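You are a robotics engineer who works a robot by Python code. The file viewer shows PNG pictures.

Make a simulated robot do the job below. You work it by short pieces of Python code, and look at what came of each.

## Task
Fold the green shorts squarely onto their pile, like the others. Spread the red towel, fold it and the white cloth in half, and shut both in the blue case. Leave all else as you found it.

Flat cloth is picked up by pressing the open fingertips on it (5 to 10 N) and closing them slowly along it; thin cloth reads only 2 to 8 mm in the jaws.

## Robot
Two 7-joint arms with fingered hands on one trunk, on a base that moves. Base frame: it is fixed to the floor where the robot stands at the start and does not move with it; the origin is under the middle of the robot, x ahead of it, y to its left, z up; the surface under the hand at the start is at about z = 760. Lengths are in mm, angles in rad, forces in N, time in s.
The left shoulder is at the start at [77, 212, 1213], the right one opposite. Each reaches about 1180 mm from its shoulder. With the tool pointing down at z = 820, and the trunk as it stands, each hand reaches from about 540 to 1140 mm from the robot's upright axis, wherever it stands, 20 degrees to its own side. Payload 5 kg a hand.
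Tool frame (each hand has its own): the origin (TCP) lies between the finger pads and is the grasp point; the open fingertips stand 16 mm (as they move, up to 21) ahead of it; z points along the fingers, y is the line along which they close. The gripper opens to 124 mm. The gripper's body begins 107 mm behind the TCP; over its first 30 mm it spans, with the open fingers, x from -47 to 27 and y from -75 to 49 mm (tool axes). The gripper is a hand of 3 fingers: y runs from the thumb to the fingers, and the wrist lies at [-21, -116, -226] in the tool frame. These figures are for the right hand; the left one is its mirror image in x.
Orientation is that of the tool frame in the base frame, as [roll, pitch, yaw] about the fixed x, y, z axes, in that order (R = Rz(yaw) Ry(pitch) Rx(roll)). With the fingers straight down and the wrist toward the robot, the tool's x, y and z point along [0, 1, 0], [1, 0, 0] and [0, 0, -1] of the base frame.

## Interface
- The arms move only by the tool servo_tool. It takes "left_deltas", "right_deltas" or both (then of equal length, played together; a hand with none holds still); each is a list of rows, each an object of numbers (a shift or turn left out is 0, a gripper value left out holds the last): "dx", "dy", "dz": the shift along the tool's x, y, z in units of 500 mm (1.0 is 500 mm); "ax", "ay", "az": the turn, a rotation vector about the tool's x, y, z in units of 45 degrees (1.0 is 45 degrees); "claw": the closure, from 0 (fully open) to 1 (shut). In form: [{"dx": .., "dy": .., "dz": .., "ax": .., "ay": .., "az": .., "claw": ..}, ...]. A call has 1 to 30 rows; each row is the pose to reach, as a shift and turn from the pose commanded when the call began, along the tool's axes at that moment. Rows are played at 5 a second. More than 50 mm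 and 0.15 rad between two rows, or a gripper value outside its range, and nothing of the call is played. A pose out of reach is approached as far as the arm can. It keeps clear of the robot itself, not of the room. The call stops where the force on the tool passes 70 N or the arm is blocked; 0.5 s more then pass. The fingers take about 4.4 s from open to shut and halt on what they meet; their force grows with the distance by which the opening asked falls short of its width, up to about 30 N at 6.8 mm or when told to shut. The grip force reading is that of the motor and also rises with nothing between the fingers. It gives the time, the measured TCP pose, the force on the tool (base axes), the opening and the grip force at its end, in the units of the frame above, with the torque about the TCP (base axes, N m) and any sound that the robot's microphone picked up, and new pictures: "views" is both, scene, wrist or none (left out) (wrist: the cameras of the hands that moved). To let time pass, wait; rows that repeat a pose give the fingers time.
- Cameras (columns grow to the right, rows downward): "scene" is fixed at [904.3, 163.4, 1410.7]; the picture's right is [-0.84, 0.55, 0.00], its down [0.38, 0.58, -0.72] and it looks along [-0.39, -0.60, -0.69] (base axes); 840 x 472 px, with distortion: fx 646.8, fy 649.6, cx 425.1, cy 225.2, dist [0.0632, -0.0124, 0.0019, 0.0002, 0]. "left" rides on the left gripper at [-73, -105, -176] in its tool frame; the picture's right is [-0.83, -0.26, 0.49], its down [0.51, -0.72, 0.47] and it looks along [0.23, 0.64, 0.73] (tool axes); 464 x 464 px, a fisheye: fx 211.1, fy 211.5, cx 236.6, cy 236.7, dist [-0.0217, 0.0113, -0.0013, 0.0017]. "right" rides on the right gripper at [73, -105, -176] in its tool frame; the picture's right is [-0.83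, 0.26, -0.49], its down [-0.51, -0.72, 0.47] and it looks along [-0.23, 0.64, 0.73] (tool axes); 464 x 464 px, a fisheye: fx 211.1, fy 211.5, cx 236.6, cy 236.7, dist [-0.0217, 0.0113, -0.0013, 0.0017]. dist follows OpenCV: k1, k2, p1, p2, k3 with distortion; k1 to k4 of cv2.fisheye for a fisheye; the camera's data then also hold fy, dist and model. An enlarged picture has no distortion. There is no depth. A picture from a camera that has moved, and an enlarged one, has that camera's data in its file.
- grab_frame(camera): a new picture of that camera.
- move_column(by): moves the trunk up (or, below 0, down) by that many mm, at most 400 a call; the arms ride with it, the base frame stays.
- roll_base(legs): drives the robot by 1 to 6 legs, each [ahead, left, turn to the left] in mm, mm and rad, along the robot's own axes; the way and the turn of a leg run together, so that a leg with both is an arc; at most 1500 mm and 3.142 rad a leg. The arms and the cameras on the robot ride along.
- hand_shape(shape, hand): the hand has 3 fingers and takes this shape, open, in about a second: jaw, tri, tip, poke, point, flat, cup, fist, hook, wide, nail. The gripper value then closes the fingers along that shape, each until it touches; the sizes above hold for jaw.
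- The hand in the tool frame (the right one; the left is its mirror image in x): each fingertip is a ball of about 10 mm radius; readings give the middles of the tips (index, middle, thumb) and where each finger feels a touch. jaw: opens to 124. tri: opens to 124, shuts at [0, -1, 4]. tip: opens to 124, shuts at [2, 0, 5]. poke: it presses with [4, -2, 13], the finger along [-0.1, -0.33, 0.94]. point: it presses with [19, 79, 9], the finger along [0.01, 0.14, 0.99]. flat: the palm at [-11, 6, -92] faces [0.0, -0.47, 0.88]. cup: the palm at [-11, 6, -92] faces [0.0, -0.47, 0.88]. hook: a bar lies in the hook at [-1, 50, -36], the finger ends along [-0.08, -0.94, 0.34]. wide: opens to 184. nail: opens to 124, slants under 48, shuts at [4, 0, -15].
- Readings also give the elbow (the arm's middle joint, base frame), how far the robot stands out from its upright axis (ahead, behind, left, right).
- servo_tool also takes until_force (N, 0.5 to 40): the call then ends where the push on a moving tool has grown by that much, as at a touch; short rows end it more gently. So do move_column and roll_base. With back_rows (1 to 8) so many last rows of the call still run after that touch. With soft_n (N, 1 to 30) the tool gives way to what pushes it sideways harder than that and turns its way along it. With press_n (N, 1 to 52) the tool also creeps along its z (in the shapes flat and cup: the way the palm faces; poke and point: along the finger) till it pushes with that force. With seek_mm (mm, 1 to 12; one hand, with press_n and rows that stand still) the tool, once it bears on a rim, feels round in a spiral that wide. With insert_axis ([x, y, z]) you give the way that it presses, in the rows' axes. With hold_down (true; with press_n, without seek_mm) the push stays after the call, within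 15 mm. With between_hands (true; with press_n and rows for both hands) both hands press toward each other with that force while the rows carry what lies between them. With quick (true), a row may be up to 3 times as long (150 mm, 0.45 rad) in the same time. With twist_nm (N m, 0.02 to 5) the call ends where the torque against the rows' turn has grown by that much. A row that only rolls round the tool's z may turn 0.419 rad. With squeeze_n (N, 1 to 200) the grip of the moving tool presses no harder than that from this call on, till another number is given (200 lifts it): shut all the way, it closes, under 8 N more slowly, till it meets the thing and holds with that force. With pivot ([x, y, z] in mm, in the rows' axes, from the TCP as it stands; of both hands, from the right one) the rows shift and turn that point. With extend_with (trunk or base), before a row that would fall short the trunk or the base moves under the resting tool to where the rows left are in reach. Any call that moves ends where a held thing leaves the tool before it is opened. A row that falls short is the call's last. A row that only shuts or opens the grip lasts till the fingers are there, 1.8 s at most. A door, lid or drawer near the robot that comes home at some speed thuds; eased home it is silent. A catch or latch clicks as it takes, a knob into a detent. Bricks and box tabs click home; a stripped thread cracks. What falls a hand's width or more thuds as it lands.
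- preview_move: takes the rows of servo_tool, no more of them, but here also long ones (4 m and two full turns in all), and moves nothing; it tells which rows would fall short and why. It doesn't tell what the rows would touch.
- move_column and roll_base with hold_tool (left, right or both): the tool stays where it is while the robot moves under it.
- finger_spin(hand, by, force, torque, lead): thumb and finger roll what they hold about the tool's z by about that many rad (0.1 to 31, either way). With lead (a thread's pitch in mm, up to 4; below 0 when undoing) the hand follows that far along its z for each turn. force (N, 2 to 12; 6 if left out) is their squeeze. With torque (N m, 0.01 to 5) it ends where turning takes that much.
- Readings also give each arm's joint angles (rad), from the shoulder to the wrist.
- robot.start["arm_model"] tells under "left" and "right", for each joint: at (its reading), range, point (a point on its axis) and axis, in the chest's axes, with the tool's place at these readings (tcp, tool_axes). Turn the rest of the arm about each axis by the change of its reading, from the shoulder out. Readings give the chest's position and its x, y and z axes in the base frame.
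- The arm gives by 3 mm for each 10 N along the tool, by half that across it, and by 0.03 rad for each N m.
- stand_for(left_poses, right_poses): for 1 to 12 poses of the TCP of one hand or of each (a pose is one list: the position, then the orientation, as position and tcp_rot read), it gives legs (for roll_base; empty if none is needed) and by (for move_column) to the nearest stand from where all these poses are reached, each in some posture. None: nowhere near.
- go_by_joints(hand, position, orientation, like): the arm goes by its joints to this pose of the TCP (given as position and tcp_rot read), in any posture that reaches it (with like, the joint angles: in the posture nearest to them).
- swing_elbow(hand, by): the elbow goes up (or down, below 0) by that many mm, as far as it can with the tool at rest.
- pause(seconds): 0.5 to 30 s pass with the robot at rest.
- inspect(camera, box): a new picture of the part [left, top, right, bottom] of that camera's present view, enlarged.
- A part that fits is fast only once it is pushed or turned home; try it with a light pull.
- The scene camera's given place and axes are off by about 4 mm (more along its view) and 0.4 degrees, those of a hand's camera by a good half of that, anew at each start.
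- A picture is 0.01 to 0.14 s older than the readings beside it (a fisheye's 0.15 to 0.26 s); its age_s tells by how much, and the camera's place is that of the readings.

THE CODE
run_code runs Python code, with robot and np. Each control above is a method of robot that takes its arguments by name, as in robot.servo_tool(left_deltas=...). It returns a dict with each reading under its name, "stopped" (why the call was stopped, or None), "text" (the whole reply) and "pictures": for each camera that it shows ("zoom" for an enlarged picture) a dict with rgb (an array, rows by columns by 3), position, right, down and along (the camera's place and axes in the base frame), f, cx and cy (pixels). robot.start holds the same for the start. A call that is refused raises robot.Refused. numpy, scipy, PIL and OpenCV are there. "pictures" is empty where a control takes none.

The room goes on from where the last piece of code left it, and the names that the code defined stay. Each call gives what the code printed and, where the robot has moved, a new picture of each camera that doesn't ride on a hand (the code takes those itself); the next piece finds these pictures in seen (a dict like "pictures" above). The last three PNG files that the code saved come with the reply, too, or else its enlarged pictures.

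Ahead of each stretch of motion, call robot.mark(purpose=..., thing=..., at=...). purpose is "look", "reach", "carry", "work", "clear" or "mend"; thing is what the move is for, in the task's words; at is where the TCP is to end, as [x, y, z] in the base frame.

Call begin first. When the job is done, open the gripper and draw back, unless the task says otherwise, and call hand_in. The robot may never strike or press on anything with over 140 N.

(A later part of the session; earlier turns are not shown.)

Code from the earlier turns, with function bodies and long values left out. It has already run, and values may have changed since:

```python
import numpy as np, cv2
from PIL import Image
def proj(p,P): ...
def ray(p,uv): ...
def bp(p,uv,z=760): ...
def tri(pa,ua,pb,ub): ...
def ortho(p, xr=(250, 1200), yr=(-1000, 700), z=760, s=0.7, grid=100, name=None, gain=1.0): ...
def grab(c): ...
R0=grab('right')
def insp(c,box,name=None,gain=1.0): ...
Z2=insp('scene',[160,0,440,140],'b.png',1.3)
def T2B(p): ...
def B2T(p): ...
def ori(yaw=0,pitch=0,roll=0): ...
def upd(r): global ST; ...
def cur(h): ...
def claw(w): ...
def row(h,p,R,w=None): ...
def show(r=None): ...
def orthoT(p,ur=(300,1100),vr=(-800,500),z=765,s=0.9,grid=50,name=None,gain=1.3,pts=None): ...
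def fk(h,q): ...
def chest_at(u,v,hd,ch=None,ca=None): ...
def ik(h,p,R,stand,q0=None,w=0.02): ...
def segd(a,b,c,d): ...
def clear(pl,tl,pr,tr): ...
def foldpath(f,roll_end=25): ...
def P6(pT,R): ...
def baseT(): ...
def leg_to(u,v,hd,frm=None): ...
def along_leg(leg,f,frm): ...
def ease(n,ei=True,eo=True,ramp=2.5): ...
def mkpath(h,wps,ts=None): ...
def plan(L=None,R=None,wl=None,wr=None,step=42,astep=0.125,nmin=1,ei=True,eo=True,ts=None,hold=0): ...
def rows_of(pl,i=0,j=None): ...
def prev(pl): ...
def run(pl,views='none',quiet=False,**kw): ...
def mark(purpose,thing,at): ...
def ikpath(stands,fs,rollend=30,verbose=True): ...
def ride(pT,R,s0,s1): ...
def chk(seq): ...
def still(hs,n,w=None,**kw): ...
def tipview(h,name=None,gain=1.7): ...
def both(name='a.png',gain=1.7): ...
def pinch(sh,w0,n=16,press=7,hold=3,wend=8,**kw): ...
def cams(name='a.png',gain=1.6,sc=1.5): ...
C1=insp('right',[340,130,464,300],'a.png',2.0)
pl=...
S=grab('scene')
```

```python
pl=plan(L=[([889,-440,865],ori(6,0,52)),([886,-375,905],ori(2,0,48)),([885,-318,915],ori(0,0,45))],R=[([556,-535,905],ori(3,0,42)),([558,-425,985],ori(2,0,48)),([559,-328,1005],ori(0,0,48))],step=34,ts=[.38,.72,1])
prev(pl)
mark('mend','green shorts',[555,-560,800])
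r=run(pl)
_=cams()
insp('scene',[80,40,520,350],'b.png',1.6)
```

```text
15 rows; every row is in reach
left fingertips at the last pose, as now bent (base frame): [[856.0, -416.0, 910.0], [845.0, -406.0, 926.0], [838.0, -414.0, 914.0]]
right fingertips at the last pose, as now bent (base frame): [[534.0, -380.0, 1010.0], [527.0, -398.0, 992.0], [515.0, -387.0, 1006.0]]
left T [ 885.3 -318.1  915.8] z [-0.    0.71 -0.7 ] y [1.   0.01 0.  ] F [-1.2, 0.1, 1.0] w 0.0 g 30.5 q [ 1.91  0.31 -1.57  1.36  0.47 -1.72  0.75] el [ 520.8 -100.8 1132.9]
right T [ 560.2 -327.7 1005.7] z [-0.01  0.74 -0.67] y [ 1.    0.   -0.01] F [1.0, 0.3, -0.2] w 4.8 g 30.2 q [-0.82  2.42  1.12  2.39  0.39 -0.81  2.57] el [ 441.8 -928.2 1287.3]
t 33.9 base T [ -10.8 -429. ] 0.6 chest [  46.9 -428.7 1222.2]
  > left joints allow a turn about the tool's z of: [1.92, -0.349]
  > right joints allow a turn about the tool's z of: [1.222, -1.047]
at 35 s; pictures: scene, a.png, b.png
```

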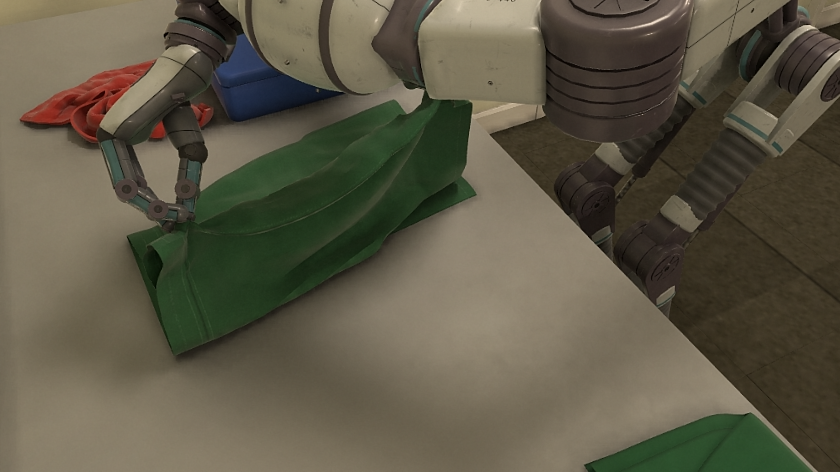

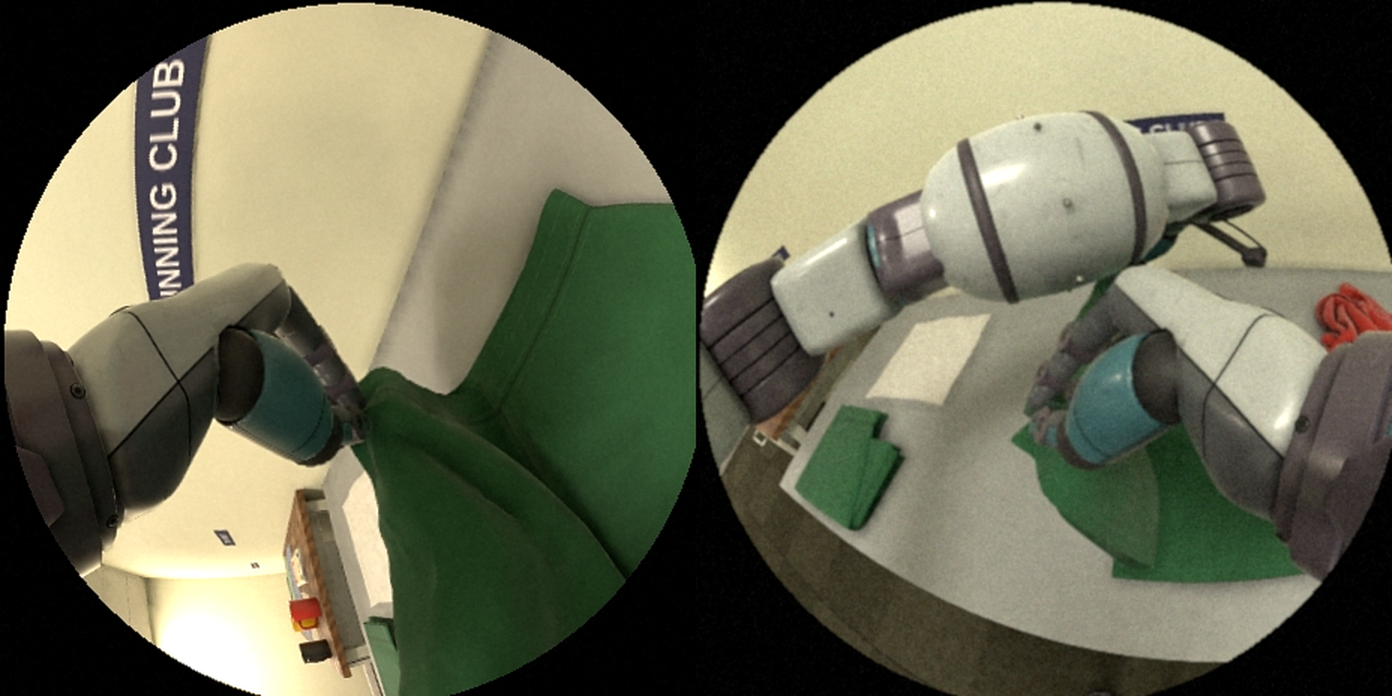

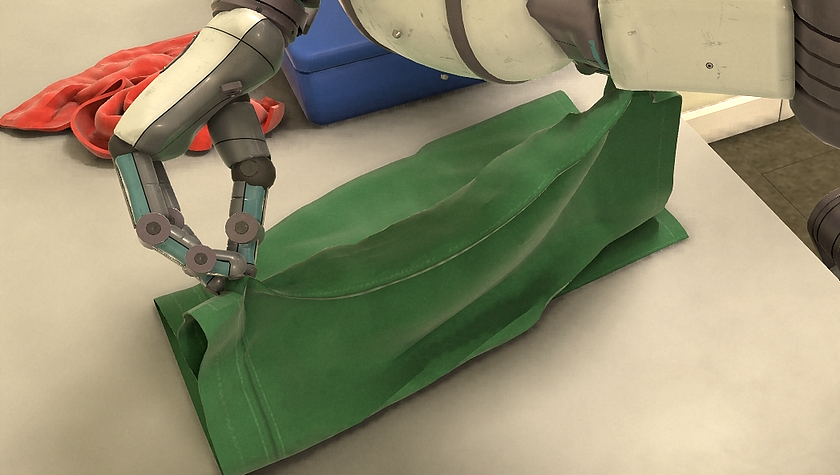

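```python
pl=plan(L=[([885,-318,918],ori(0,0,46)),([886,-335,910],ori(2,0,50)),([888,-400,880],ori(5,0,58)),([890,-438,838],ori(8,0,60))],
        R=[([559,-326,1026],ori(0,0,50)),([558,-362,996],ori(1,0,54)),([556,-480,950],ori(2,0,62)),([555,-548,872],ori(3,0,55))],step=22,ts=[.14,.33,.7,1])
prev(pl)
r=run(pl)
_=cams()
insp('scene',[80,40,520,350],'b.png',1.6)
```

```text
19 rows; every row is in reach
left fingertips at the last pose, as now bent (base frame): [[847.0, -533.0, 833.0], [834.0, -528.0, 851.0], [830.0, -534.0, 837.0]]
right fingertips at the last pose, as now bent (base frame): [[503.0, -598.0, 877.0], [497.0, -615.0, 857.0], [483.0, -605.0, 872.0]]
left T [ 889.3 -438.2  838.3] z [-0.11  0.86 -0.5 ] y [0.99 0.13 0.  ] F [-2.7, -0.4, 1.0] w 0.0 g 29.9 q [ 1.8  -0.14 -1.67  0.75  0.33 -1.77  0.7 ] el [ 511.2 -317.2 1079. ]
right T [ 554.2 -548.7  870.8] z [-0.04  0.82 -0.57] y [ 1.    0.05 -0.  ] F [2.0, 0.8, 0.4] w 4.8 g 30.1 q [-1.13  1.87  1.04  2.26 -0.19 -0.2   2.61] el [  238.5 -1087.1  1182.9]
t 39.5 base T [ -10.8 -428.9] 0.6 chest [  46.5 -429.  1222.5]
  > left joints allow a turn about the tool's z of: [1.222, -0.524]
  > right joints allow a turn about the tool's z of: [3.142, 0.0]
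at 40 s; pictures: scene, a.png, b.png
```

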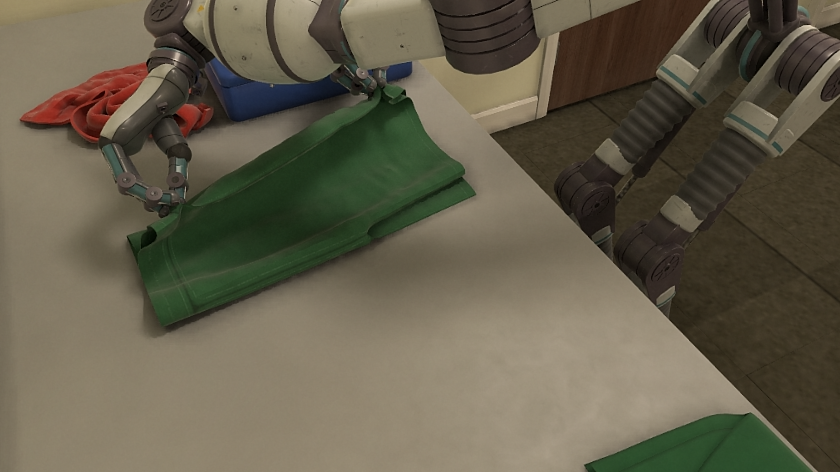

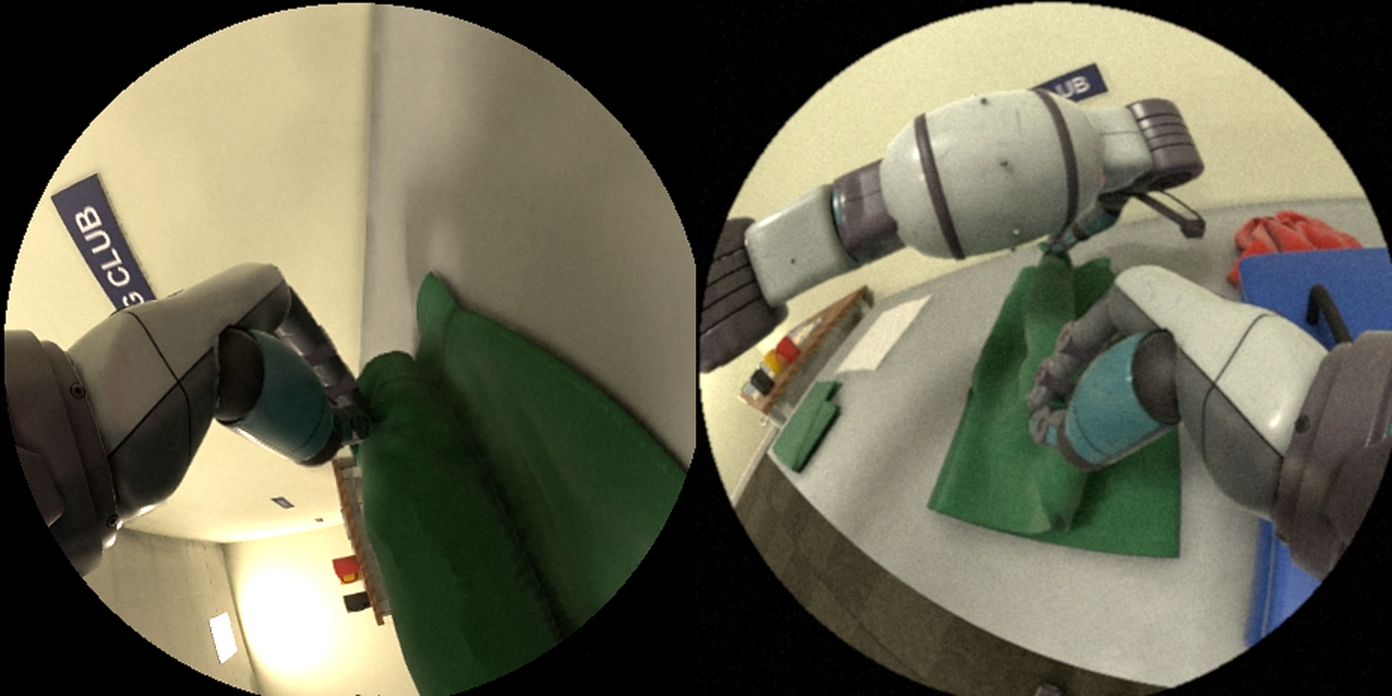

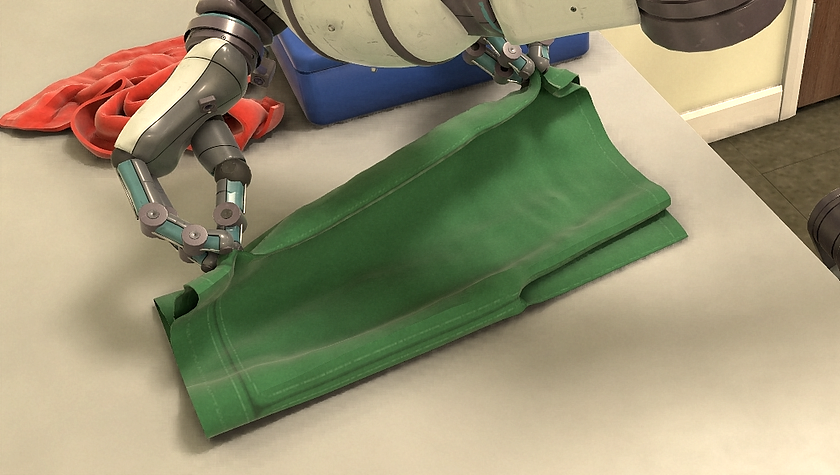

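```python
mark('clear','green shorts',[554,-575,905])
def seq(h,wps):  # explicit rows: (pT,R,w)
    return [(T2B(p),R,w) for p,R,w in wps]
RL=cur('left')[1];RR=cur('right')[1]
pl={'left':seq('left',[([889,-439,838],RL,40),([889,-441,837],RL,40),([889,-445,837],RL,40),([888,-450,840],RL,40),([887,-456,846],RL,40),([885,-462,856],ori(8,0,56),40),([882,-466,866],ori(8,0,51),40),([880,-468,872],ori(8,0,48),40)]),
    'right':seq('right',[([554,-550,871],RR,40),([554,-552,870],RR,40),([554,-556,871],RR,40),([555,-561,875],RR,40),([556,-566,882],RR,40),([558,-571,892],ori(3,0,51),40),([560,-574,901],ori(3,0,46),40),([562,-575,906],ori(3,0,43),40)])}
r=run(pl)
_=cams()
insp('scene',[80,40,520,350],'b.png',1.6)
S=grab('scene');orthoT(S,ur=(400,1050),vr=(-750,-200),z=775,s=1.3,name='c.png')
```

```text
left T [ 880.1 -467.5  872. ] z [-0.1   0.73 -0.67] y [0.99 0.14 0.  ] F [-1.0, 0.2, 0.9] w 38.4 g 0.1 q [ 1.83 -0.07 -1.53  0.94  0.38 -1.8   0.78] el [ 522.4 -282.5 1094. ]
right T [ 561.6 -575.4  906.6] z [-0.03  0.68 -0.73] y [1.   0.05 0.  ] F [0.3, 0.4, 0.5] w 40.3 g 0.0 q [-0.58  1.94  0.59  2.33  0.28 -0.3   2.21] el [  250.6 -1078.6  1274.1]
t 41.8 base T [ -10.8 -428.9] 0.6 chest [  46.4 -428.6 1221.7]
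  > left joints allow a turn about the tool's z of: [1.571, -0.698]
  > right joints allow a turn about the tool's z of: [2.967, -6.283]
at 42 s; pictures: scene, a.png, b.png, c.png
```

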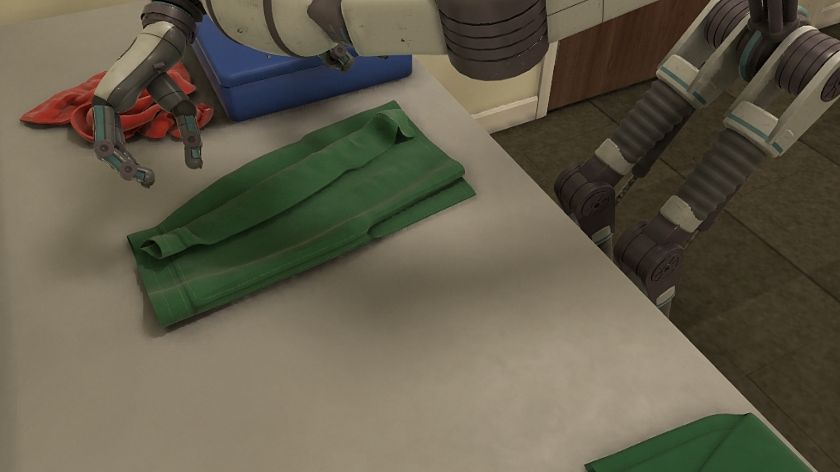

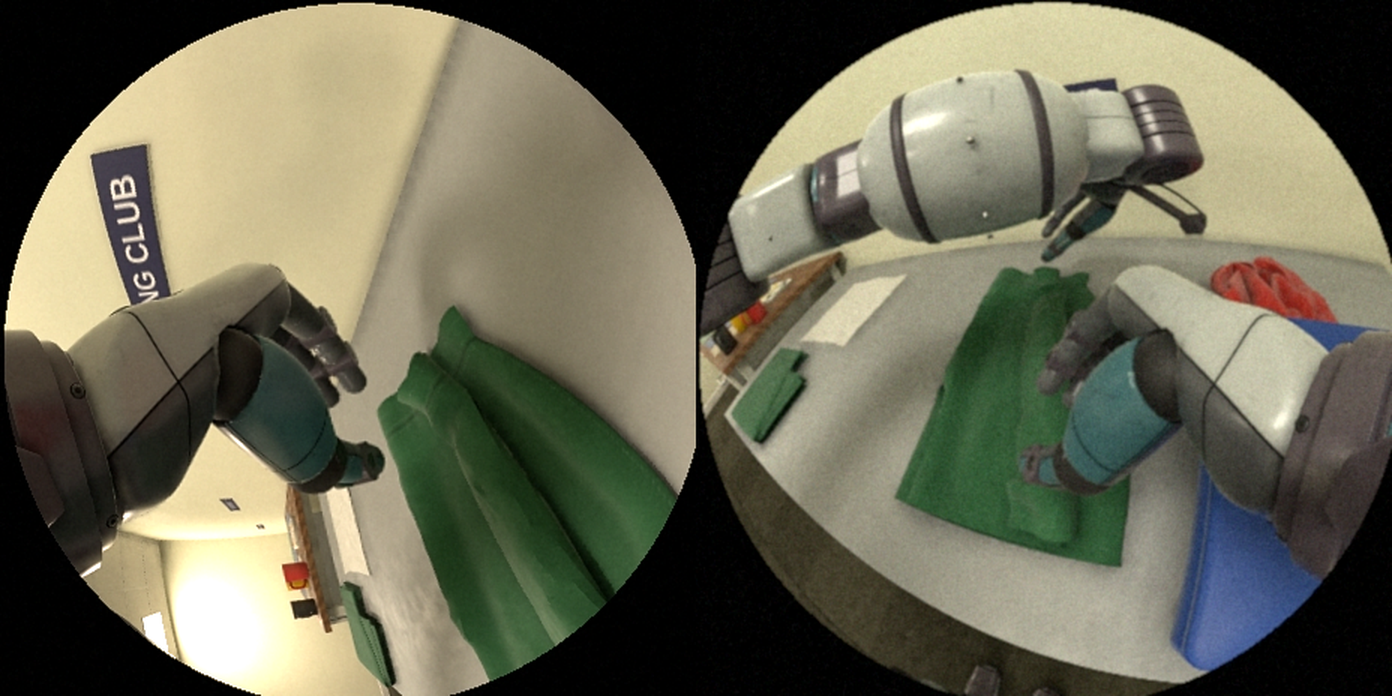

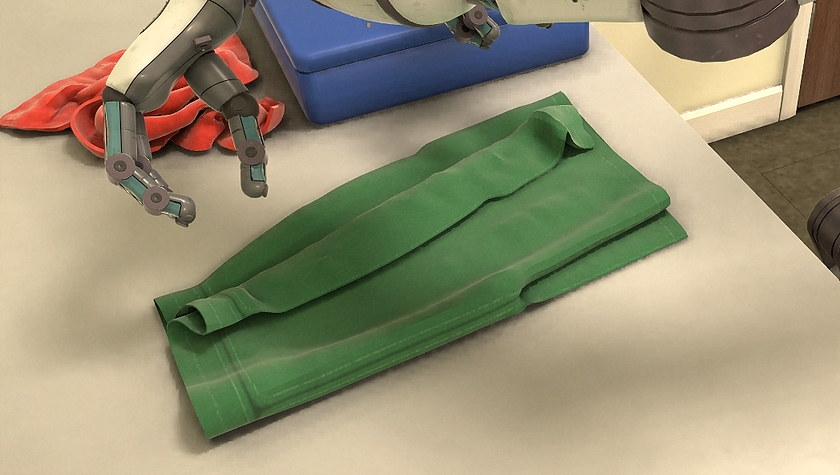

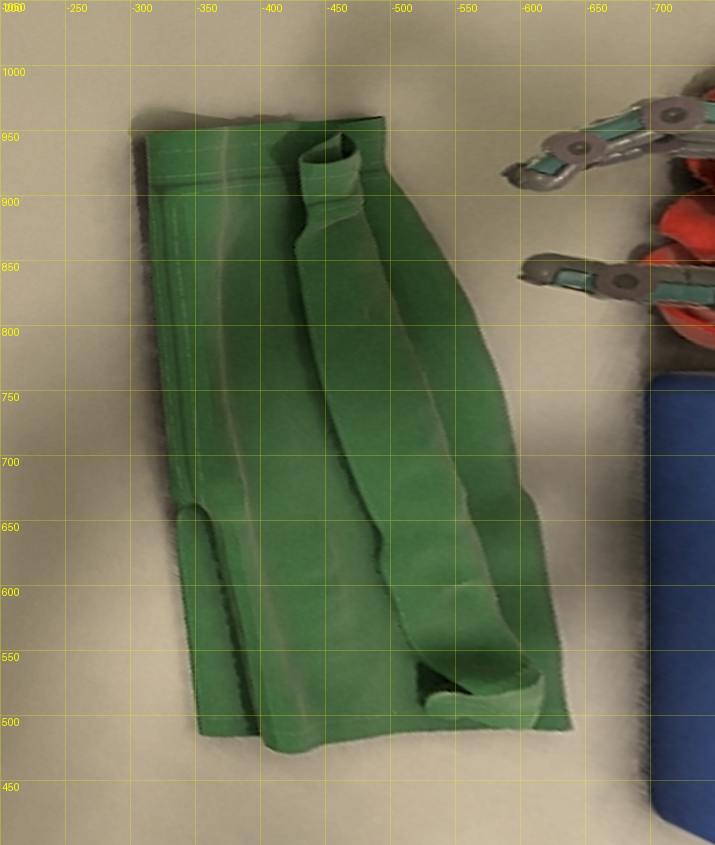

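```python
def multi(ps,ur,vr,z,s=1.3,name='a.png',gains=None,pts=None,grid=50):
    ims=[np.array(orthoT(p,ur=ur,vr=vr,z=z,s=s,gain=(gains[i] if gains else 1.6),pts=pts,grid=grid)) for i,p in enumerate(ps)]
    Image.fromarray(np.hstack(ims)).save(name)
Sz=insp('scene',[100,70,500,340]);Rz=insp('right',[120,160,310,390]);Lz=insp('left',[240,190,440,440])
multi([Sz,Rz,grab('left')],(430,1000),(-680,-270),790,s=1.3,name='a.png',gains=[1.6,2.0,2.2])
insp('scene',[330,95,430,165],'b.png',1.8)
insp('scene',[115,205,225,275],'c.png',1.8)
```

```text
at 42 s; pictures: a.png, b.png, c.png
```

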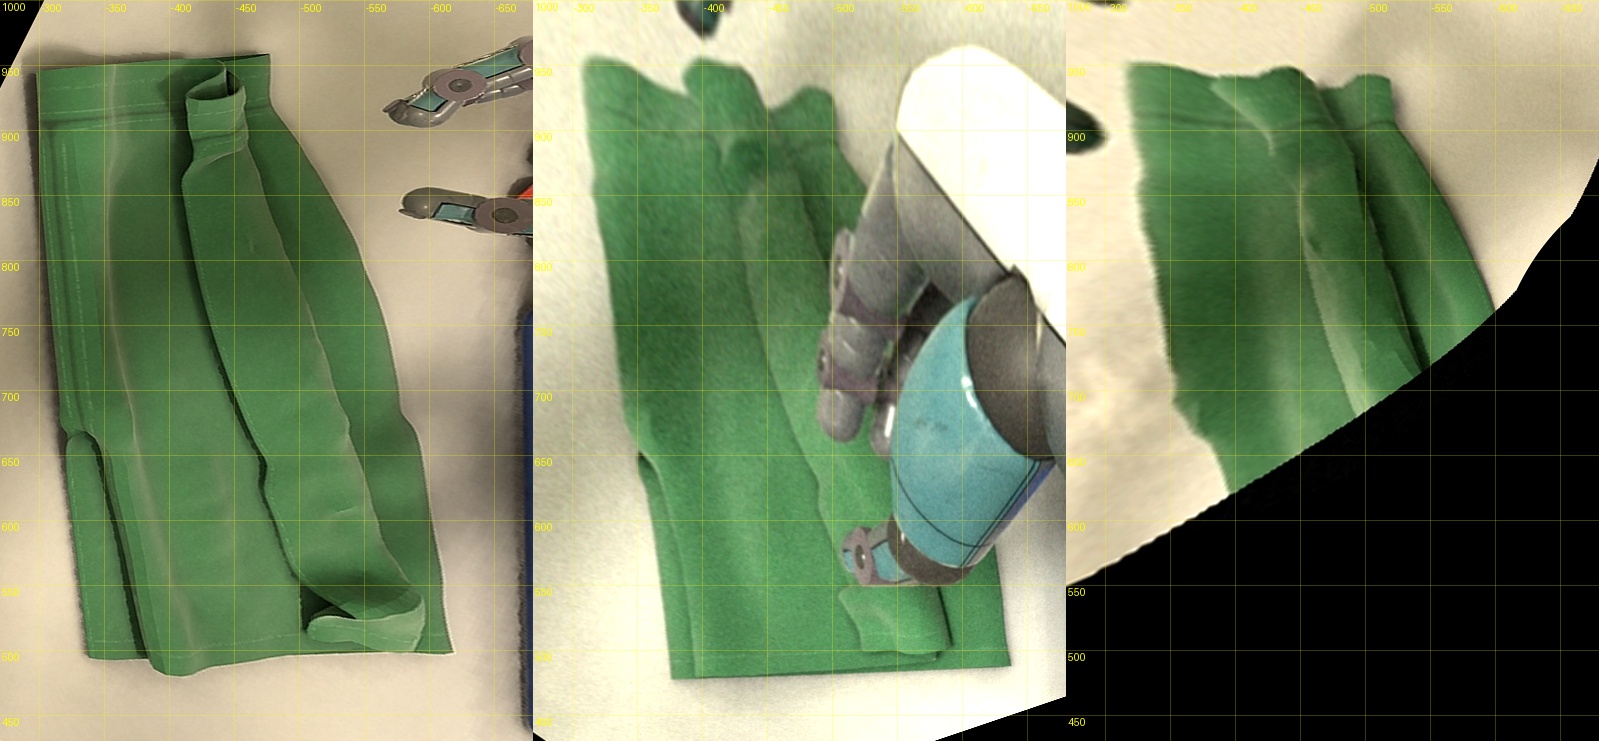

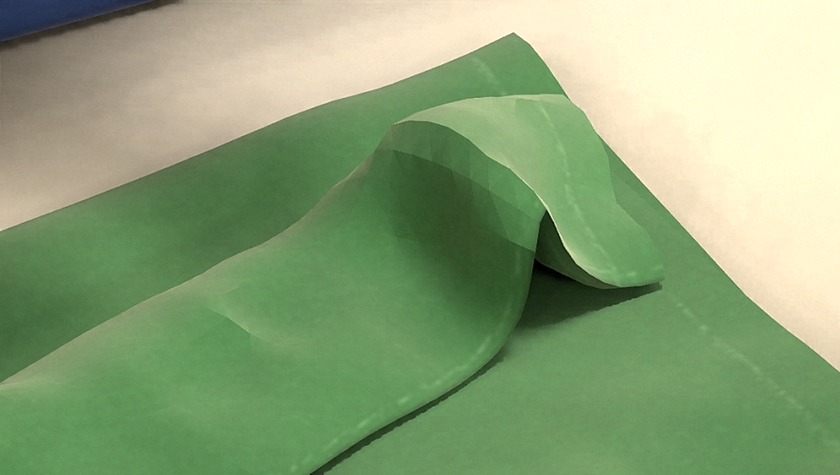

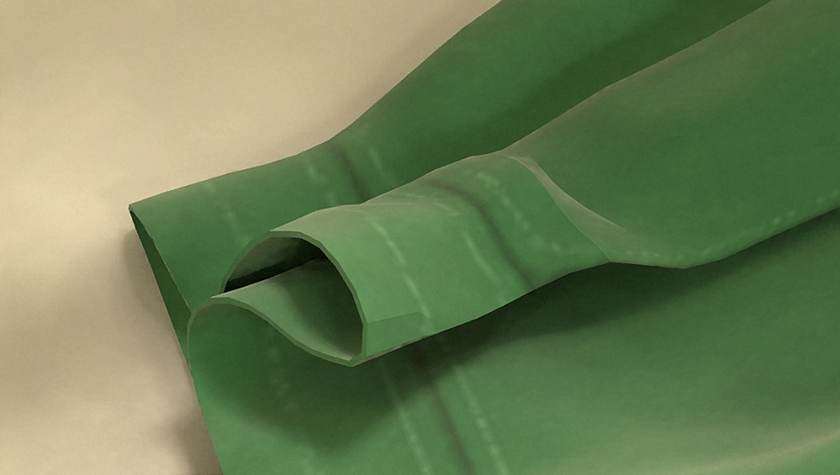

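```python
pl=plan(L=[([825,-447,830],ori(8,0,12)),([807,-442,786],ori(8,0,0))],R=[([618,-508,835],ori(14,0,10)),([626,-497,790],ori(16,0,0))],wl=72,wr=66,step=22,ts=[.68,1])
prev(pl)
```

```text
11 rows; every row is in reach
left fingertips at the last pose, as now bent (base frame): [[781.0, -539.0, 781.0], [780.0, -514.0, 781.0], [720.0, -532.0, 782.0]]
right fingertips at the last pose, as now bent (base frame): [[593.0, -551.0, 785.0], [598.0, -575.0, 785.0], [535.0, -569.0, 787.0]]
at 42 s; pictures: scene
```

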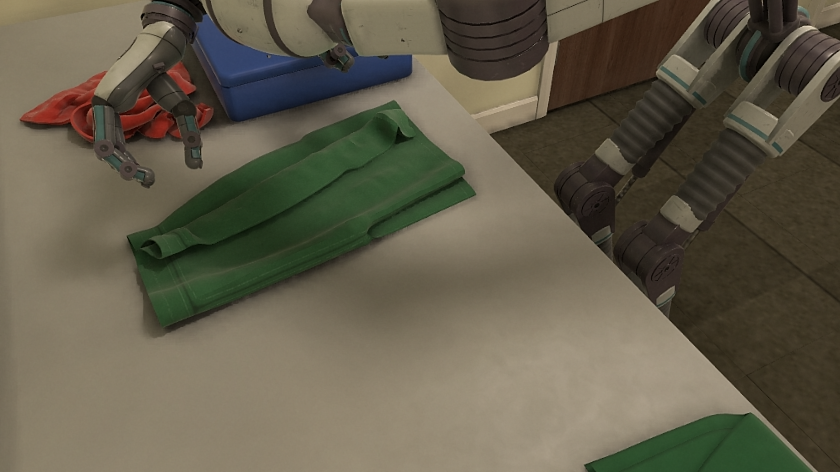

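```python
mark('mend','green shorts',[660,-600,782])
r=run(pl,quiet=True);show(r)
if not r['stopped']:
    r=still(['left','right'],6,press_n=2);show(r)
_=both()
insp('scene',[80,40,520,350],'b.png',1.6)
```

```text
left T [ 806.4 -442.8  787.1] z [-0.  0. -1.] y [ 0.99  0.15 -0.  ] F [-0.2, 0.1, 0.1] w 68.9 g 0.0 q [ 1.53  0.39 -1.23  1.6   0.46 -1.46  1.23] el [455.3 -63.9 982.1]
right T [ 626.4 -496.5  790.4] z [ 0. -0. -1.] y [0.96 0.28 0.  ] F [0.2, -0.2, 0.0] w 63.0 g 0.1 q [-0.8   2.53  0.77  2.14  0.55 -0.87  1.78] el [ 466.9 -892.  1291. ]
t 44.7 base T [ -10.8 -429. ] 0.6 chest [  46.7 -429.  1221.1]
  > left joints allow a turn about the tool's z of: [3.665, -2.094]
  > right joints allow a turn about the tool's z of: [0.698, -0.698]
left T [ 806.4 -442.5  782. ] z [-0.  0. -1.] y [ 0.99  0.15 -0.  ] F [0.0, 0.1, 0.4] w 68.9 g 0.1 q [ 1.52  0.39 -1.23  1.59  0.45 -1.45  1.23] el [453.1 -65.1 979.9]
right T [ 626.3 -496.3  786. ] z [ 0. -0. -1.] y [0.96 0.28 0.  ] F [0.0, -0.1, 0.7] w 63.0 g 0.0 q [-0.81  2.53  0.77  2.14  0.54 -0.87  1.78] el [ 467.8 -890.8 1287.9]
t 46.6 base T [ -10.8 -428.9] 0.6 chest [  46.5 -429.  1221.1]
  > left_mean force: [0.02, 0.1, 0.3]
  > right_mean force: [0.1, -0.17, 0.22]
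  > left joints allow a turn about the tool's z of: [3.665, -2.094]
  > right joints allow a turn about the tool's z of: [0.698, -0.698]
at 47 s; pictures: scene, a.png, b.png
```

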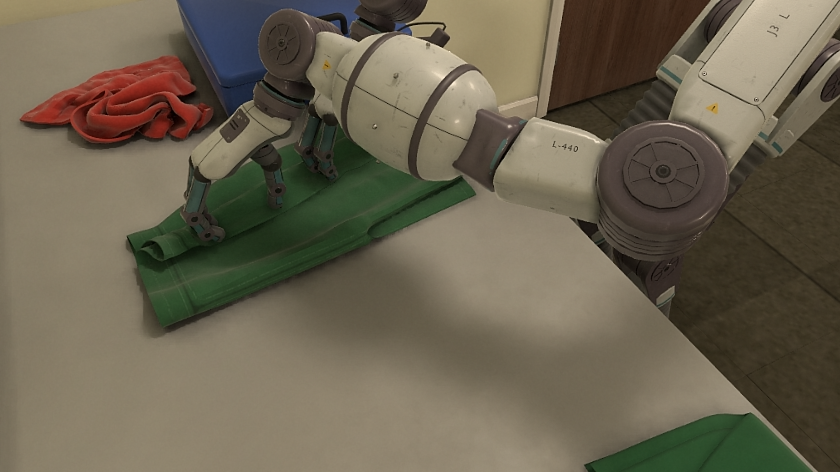

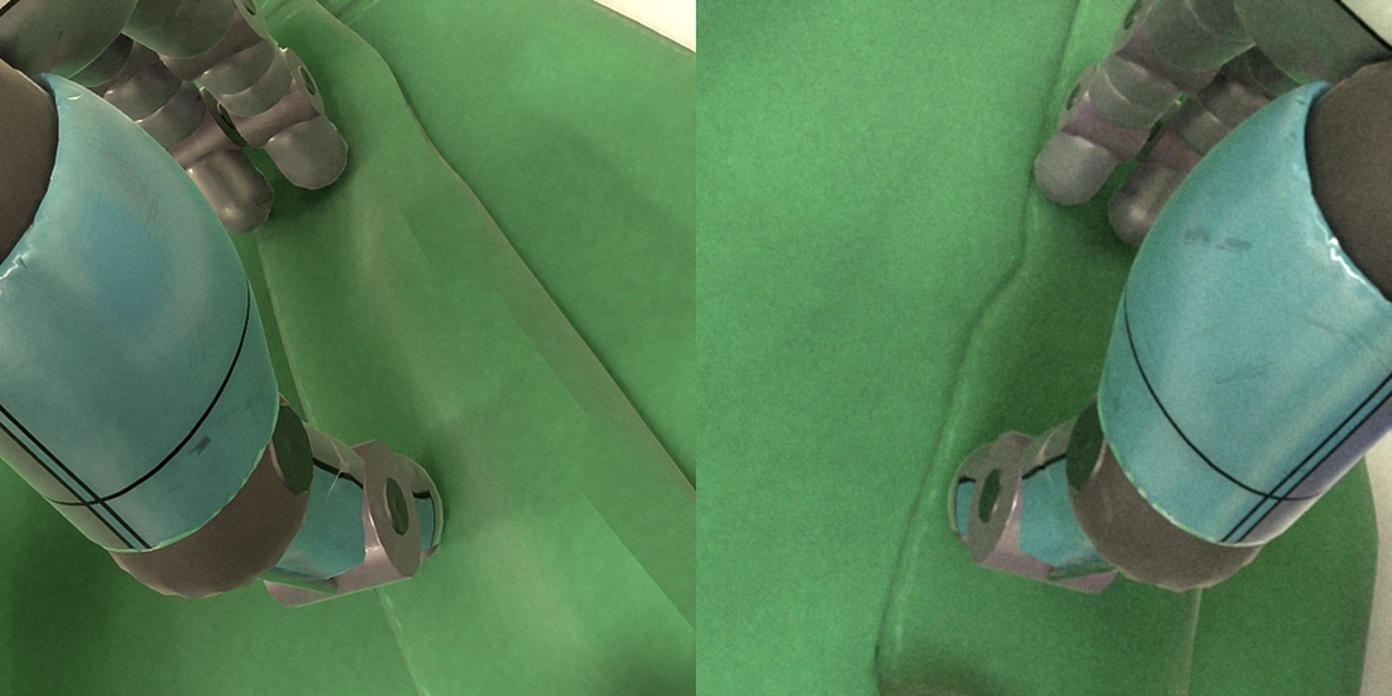

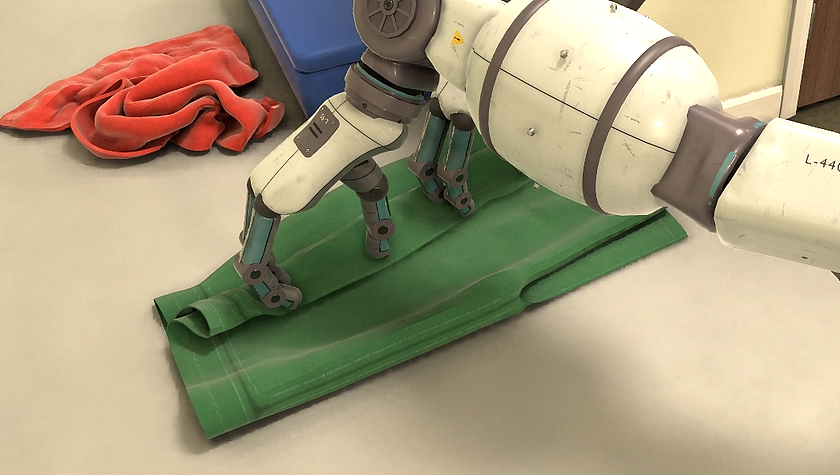

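```python
def rel(h,d): return B2T(cur(h)[0])+np.array(d,float)
dirn=np.array([.30,-.954,0])
pl=plan(L=[(rel('left',dirn*4+[0,0,-1.5]),None),(rel('left',dirn*50+[0,0,-1.5]),None)],R=[(rel('right',dirn*4+[0,0,-1]),None),(rel('right',dirn*50+[0,0,-1]),None)],step=10)
r=run(pl)
_=both()
insp('scene',[80,40,520,350],'b.png',1.6)
```

```text
left T [ 821.2 -490.7  780.3] z [-0.  0. -1.] y [ 0.99  0.15 -0.  ] F [-0.1, 0.4, 0.7] w 68.9 g 0.0 q [ 1.54  0.28 -1.24  1.48  0.44 -1.45  1.23] el [ 468.6 -112.8  981.9]
right T [ 641.2 -544.2  785. ] z [ 0. -0. -1.] y [0.96 0.28 0.  ] F [0.1, 1.0, 2.0] w 65.5 g 0.0 q [-0.82  2.42  0.77  2.12  0.54 -0.81  1.67] el [ 437.7 -936.5 1279. ]
t 48.8 base T [ -10.8 -428.9] 0.6 chest [  46.1 -428.9 1222.9]
  > left joints allow a turn about the tool's z of: [2.618, -2.094]
  > right joints allow a turn about the tool's z of: [0.698, -0.698]
at 49 s; pictures: scene, a.png, b.png
```

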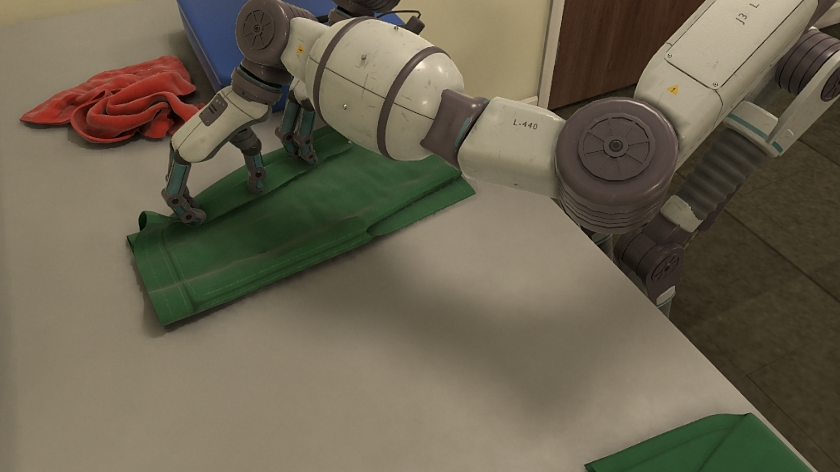

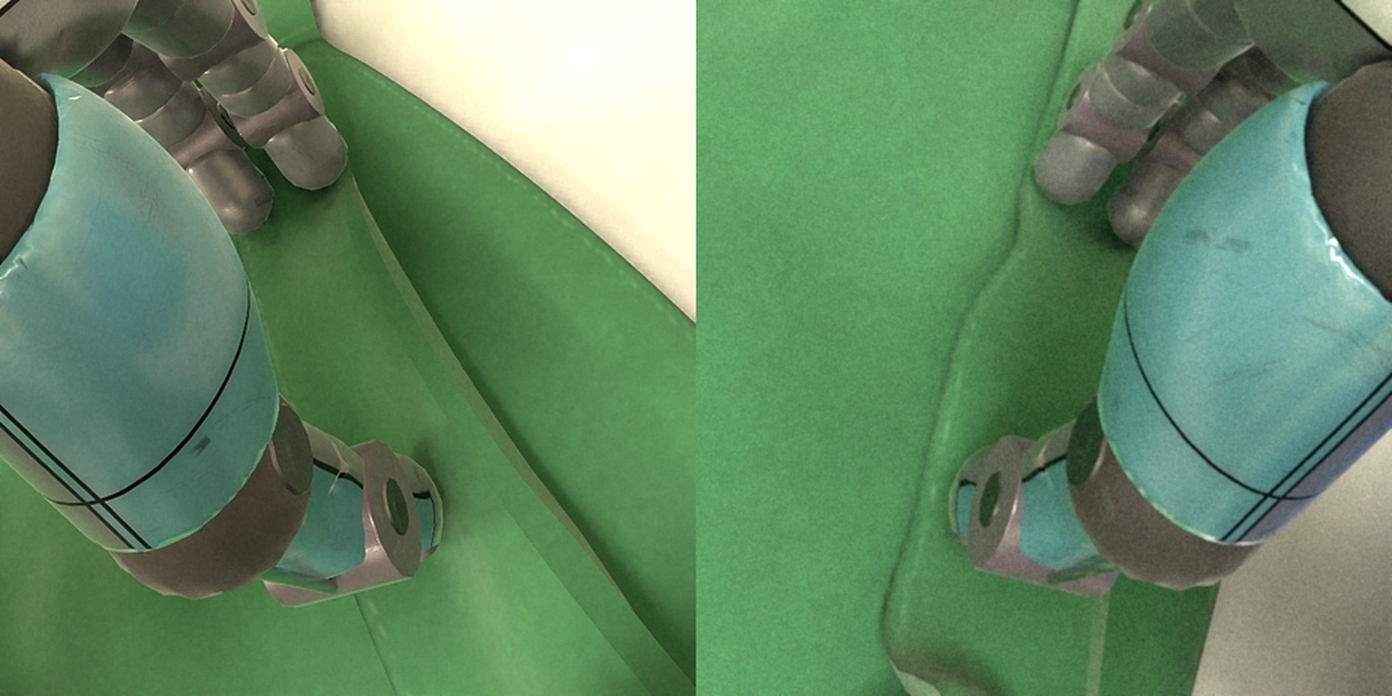

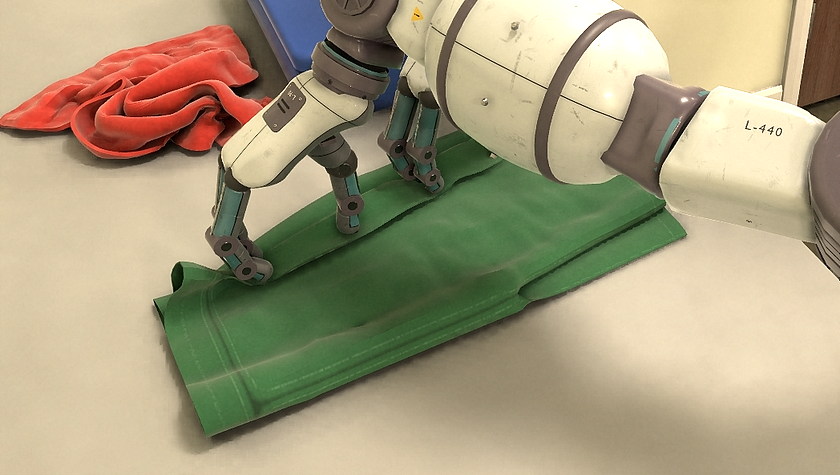

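```python
pl=plan(L=[(rel('left',dirn*52+[0,0,-1.5]),ori(22)),(rel('left',dirn*60+[0,0,10]),ori(22)),(rel('left',dirn*60+[-8,8,45]),ori(18))],
        R=[(rel('right',dirn*58+[0,0,-1]),ori(12)),(rel('right',dirn*66+[0,0,10]),ori(12)),(rel('right',dirn*66+[0,2,45]),ori(10))],step=12,ts=[.58,.72,1])
r=run(pl)
_=cams()
insp('scene',[80,40,520,350],'b.png',1.6)
```

```text
left T [ 831.4 -540.   824.8] z [ 0.  0. -1.] y [0.95 0.31 0.  ] F [-0.2, 0.2, 0.0] w 71.4 g 0.0 q [ 1.59  0.14 -1.21  1.39  0.39 -1.61  1.35] el [ 488.4 -177.9  997. ]
right T [ 660.3 -606.1  829.7] z [-0.  0. -1.] y [ 0.99  0.16 -0.  ] F [0.1, -0.2, -0.3] w 66.4 g 0.1 q [-0.69  2.32  0.72  2.13  0.66 -0.8   1.61] el [ 396.8 -973.3 1312.1]
t 52.1 base T [ -10.8 -429. ] 0.6 chest [  46.4 -429.4 1222.4]
  > left joints allow a turn about the tool's z of: [2.618, -1.571]
  > right joints allow a turn about the tool's z of: [0.524, -0.873]
at 52 s; pictures: scene, a.png, b.png
```

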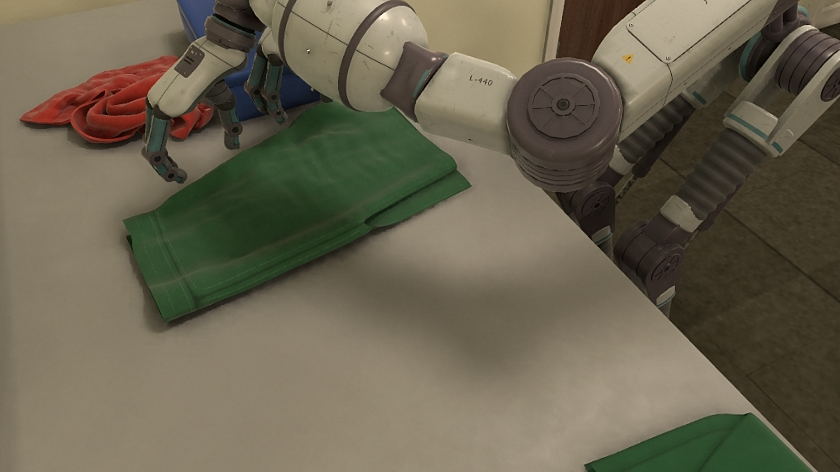

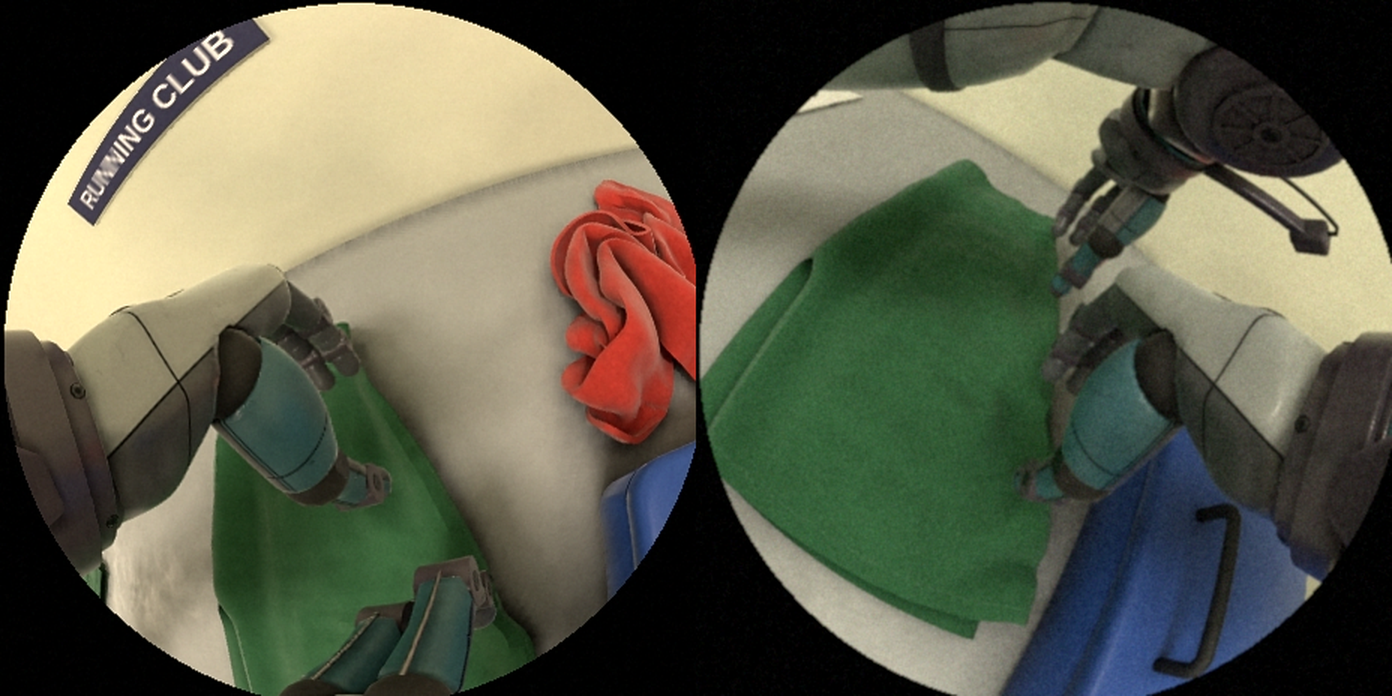

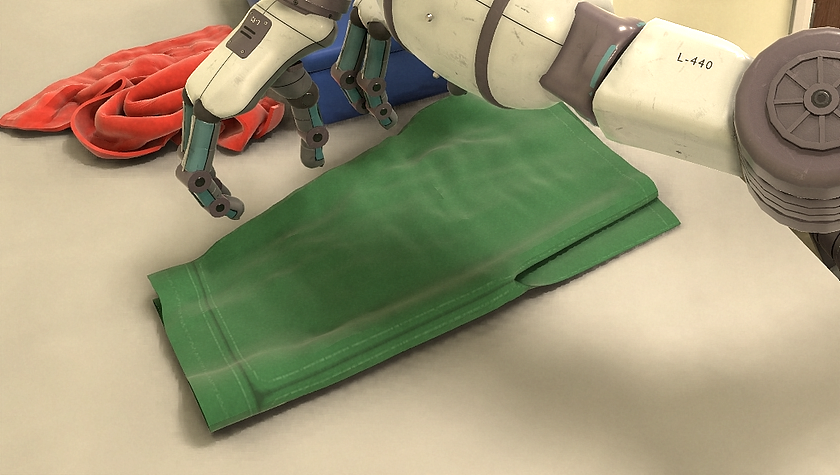

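```python
Sz=insp('scene',[100,70,500,340]);Rz=insp('right',[10,90,280,440]);Lz=insp('left',[130,200,380,460])
multi([Sz,Rz,Lz],(430,1000),(-700,-280),770,s=1.3,name='a.png',gains=[1.6,2.0,1.8])
insp('right',[120,340,250,445],'b.png',2.2)
insp('left',[270,310,370,440],'c.png',2.0)
HR1=grab('right');HL1=grab('left');HRz=insp('right',[270,310,400,460]);TLz=insp('left',[360,110,464,310])
```

```text
at 52 s; pictures: a.png, b.png, c.png
```

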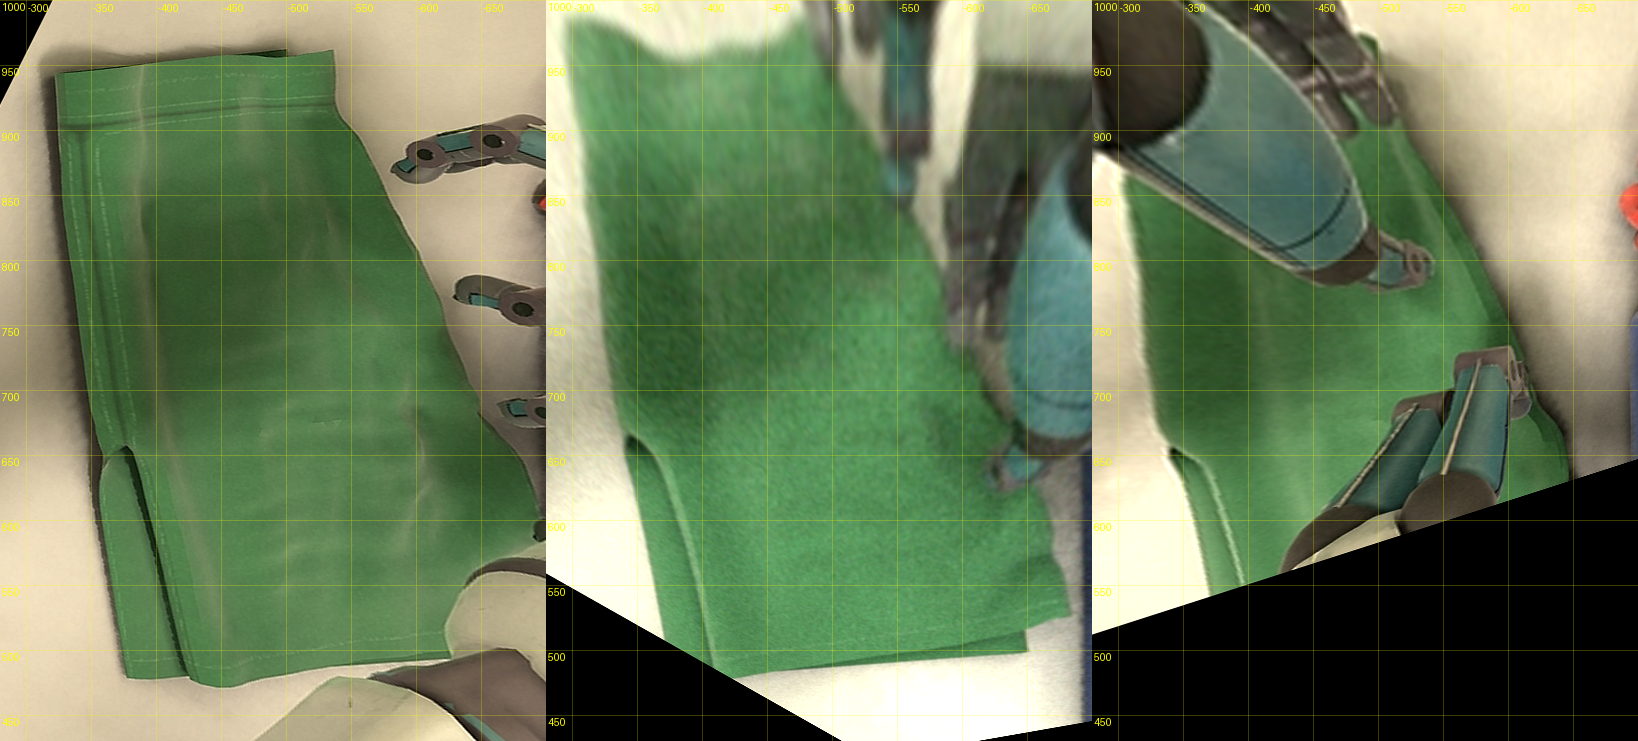

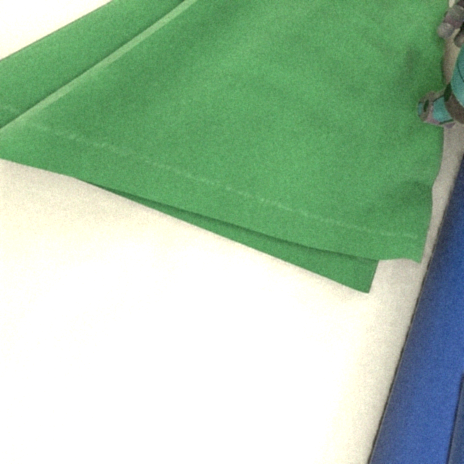

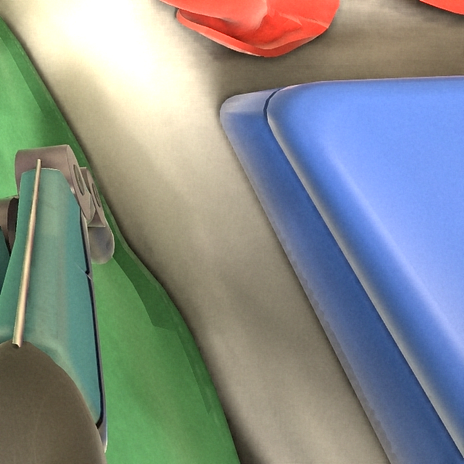

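```python
pl=plan(L=[([790,-445,825],ori(8)),([690,-408,803],ori(4)),([679,-404,779.5],ori(4))],R=[([678,-612,828],ori(10)),([690,-614,826],ori(11)),([694,-612,824],ori(12))],wl=98,wr=96,step=26,ts=[.4,.82,1])
p2=[(T2B([679-4*k/6,-404+28*k/6,779.5]),ori(4),98) for k in [.5,1.5,2.7,3.9,5,5.7,6]]
pl['left']+=p2;pl['right']+=[(T2B([694+6*k/7,-612+26*k/7,824-8*k/7]),ori(12),96) for k in range(1,8)]
prev(pl)
mark('reach','green shorts',[675,-376,779])
r=run(pl)
Sz=insp('scene',[100,70,500,340]);Rz=insp('right',[10,90,280,440]);Lz=insp('left',[130,100,464,460])
multi([Sz,Rz,Lz],(430,1000),(-700,-280),770,s=1.3,name='a.png',gains=[1.6,2.0,1.8])
_=cams('b.png')
```

```text
22 rows; every row is in reach
left fingertips at the last pose, as now bent (base frame): [[673.0, -460.0, 775.0], [674.0, -436.0, 775.0], [581.0, -447.0, 777.0]]
right fingertips at the last pose, as now bent (base frame): [[670.0, -647.0, 811.0], [674.0, -672.0, 811.0], [585.0, -665.0, 812.0]]
left T [ 675.1 -375.8  779.9] z [-0.  0. -1.] y [ 1.    0.07 -0.  ] F [-0.1, 0.2, 0.2] w 97.2 g 0.0 q [ 1.4   0.64 -1.24  2.    0.43 -1.52  1.28] el [382.6  42.5 967.9]
right T [ 700.1 -585.3  816. ] z [ 0. -0. -1.] y [0.98 0.21 0.  ] F [0.0, -0.3, -0.1] w 98.9 g 0.1 q [-0.73  2.4   0.74  2.02  0.69 -0.73  1.58] el [ 425.5 -943.  1307.1]
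t 57.1 base T [ -10.8 -428.9] 0.6 chest [  46.4 -428.8 1222.1]
  > left joints allow a turn about the tool's z of: [4.189, -0.698]
  > right joints allow a turn about the tool's z of: [1.396, -0.524]
at 57 s; pictures: scene, a.png, b.png
```

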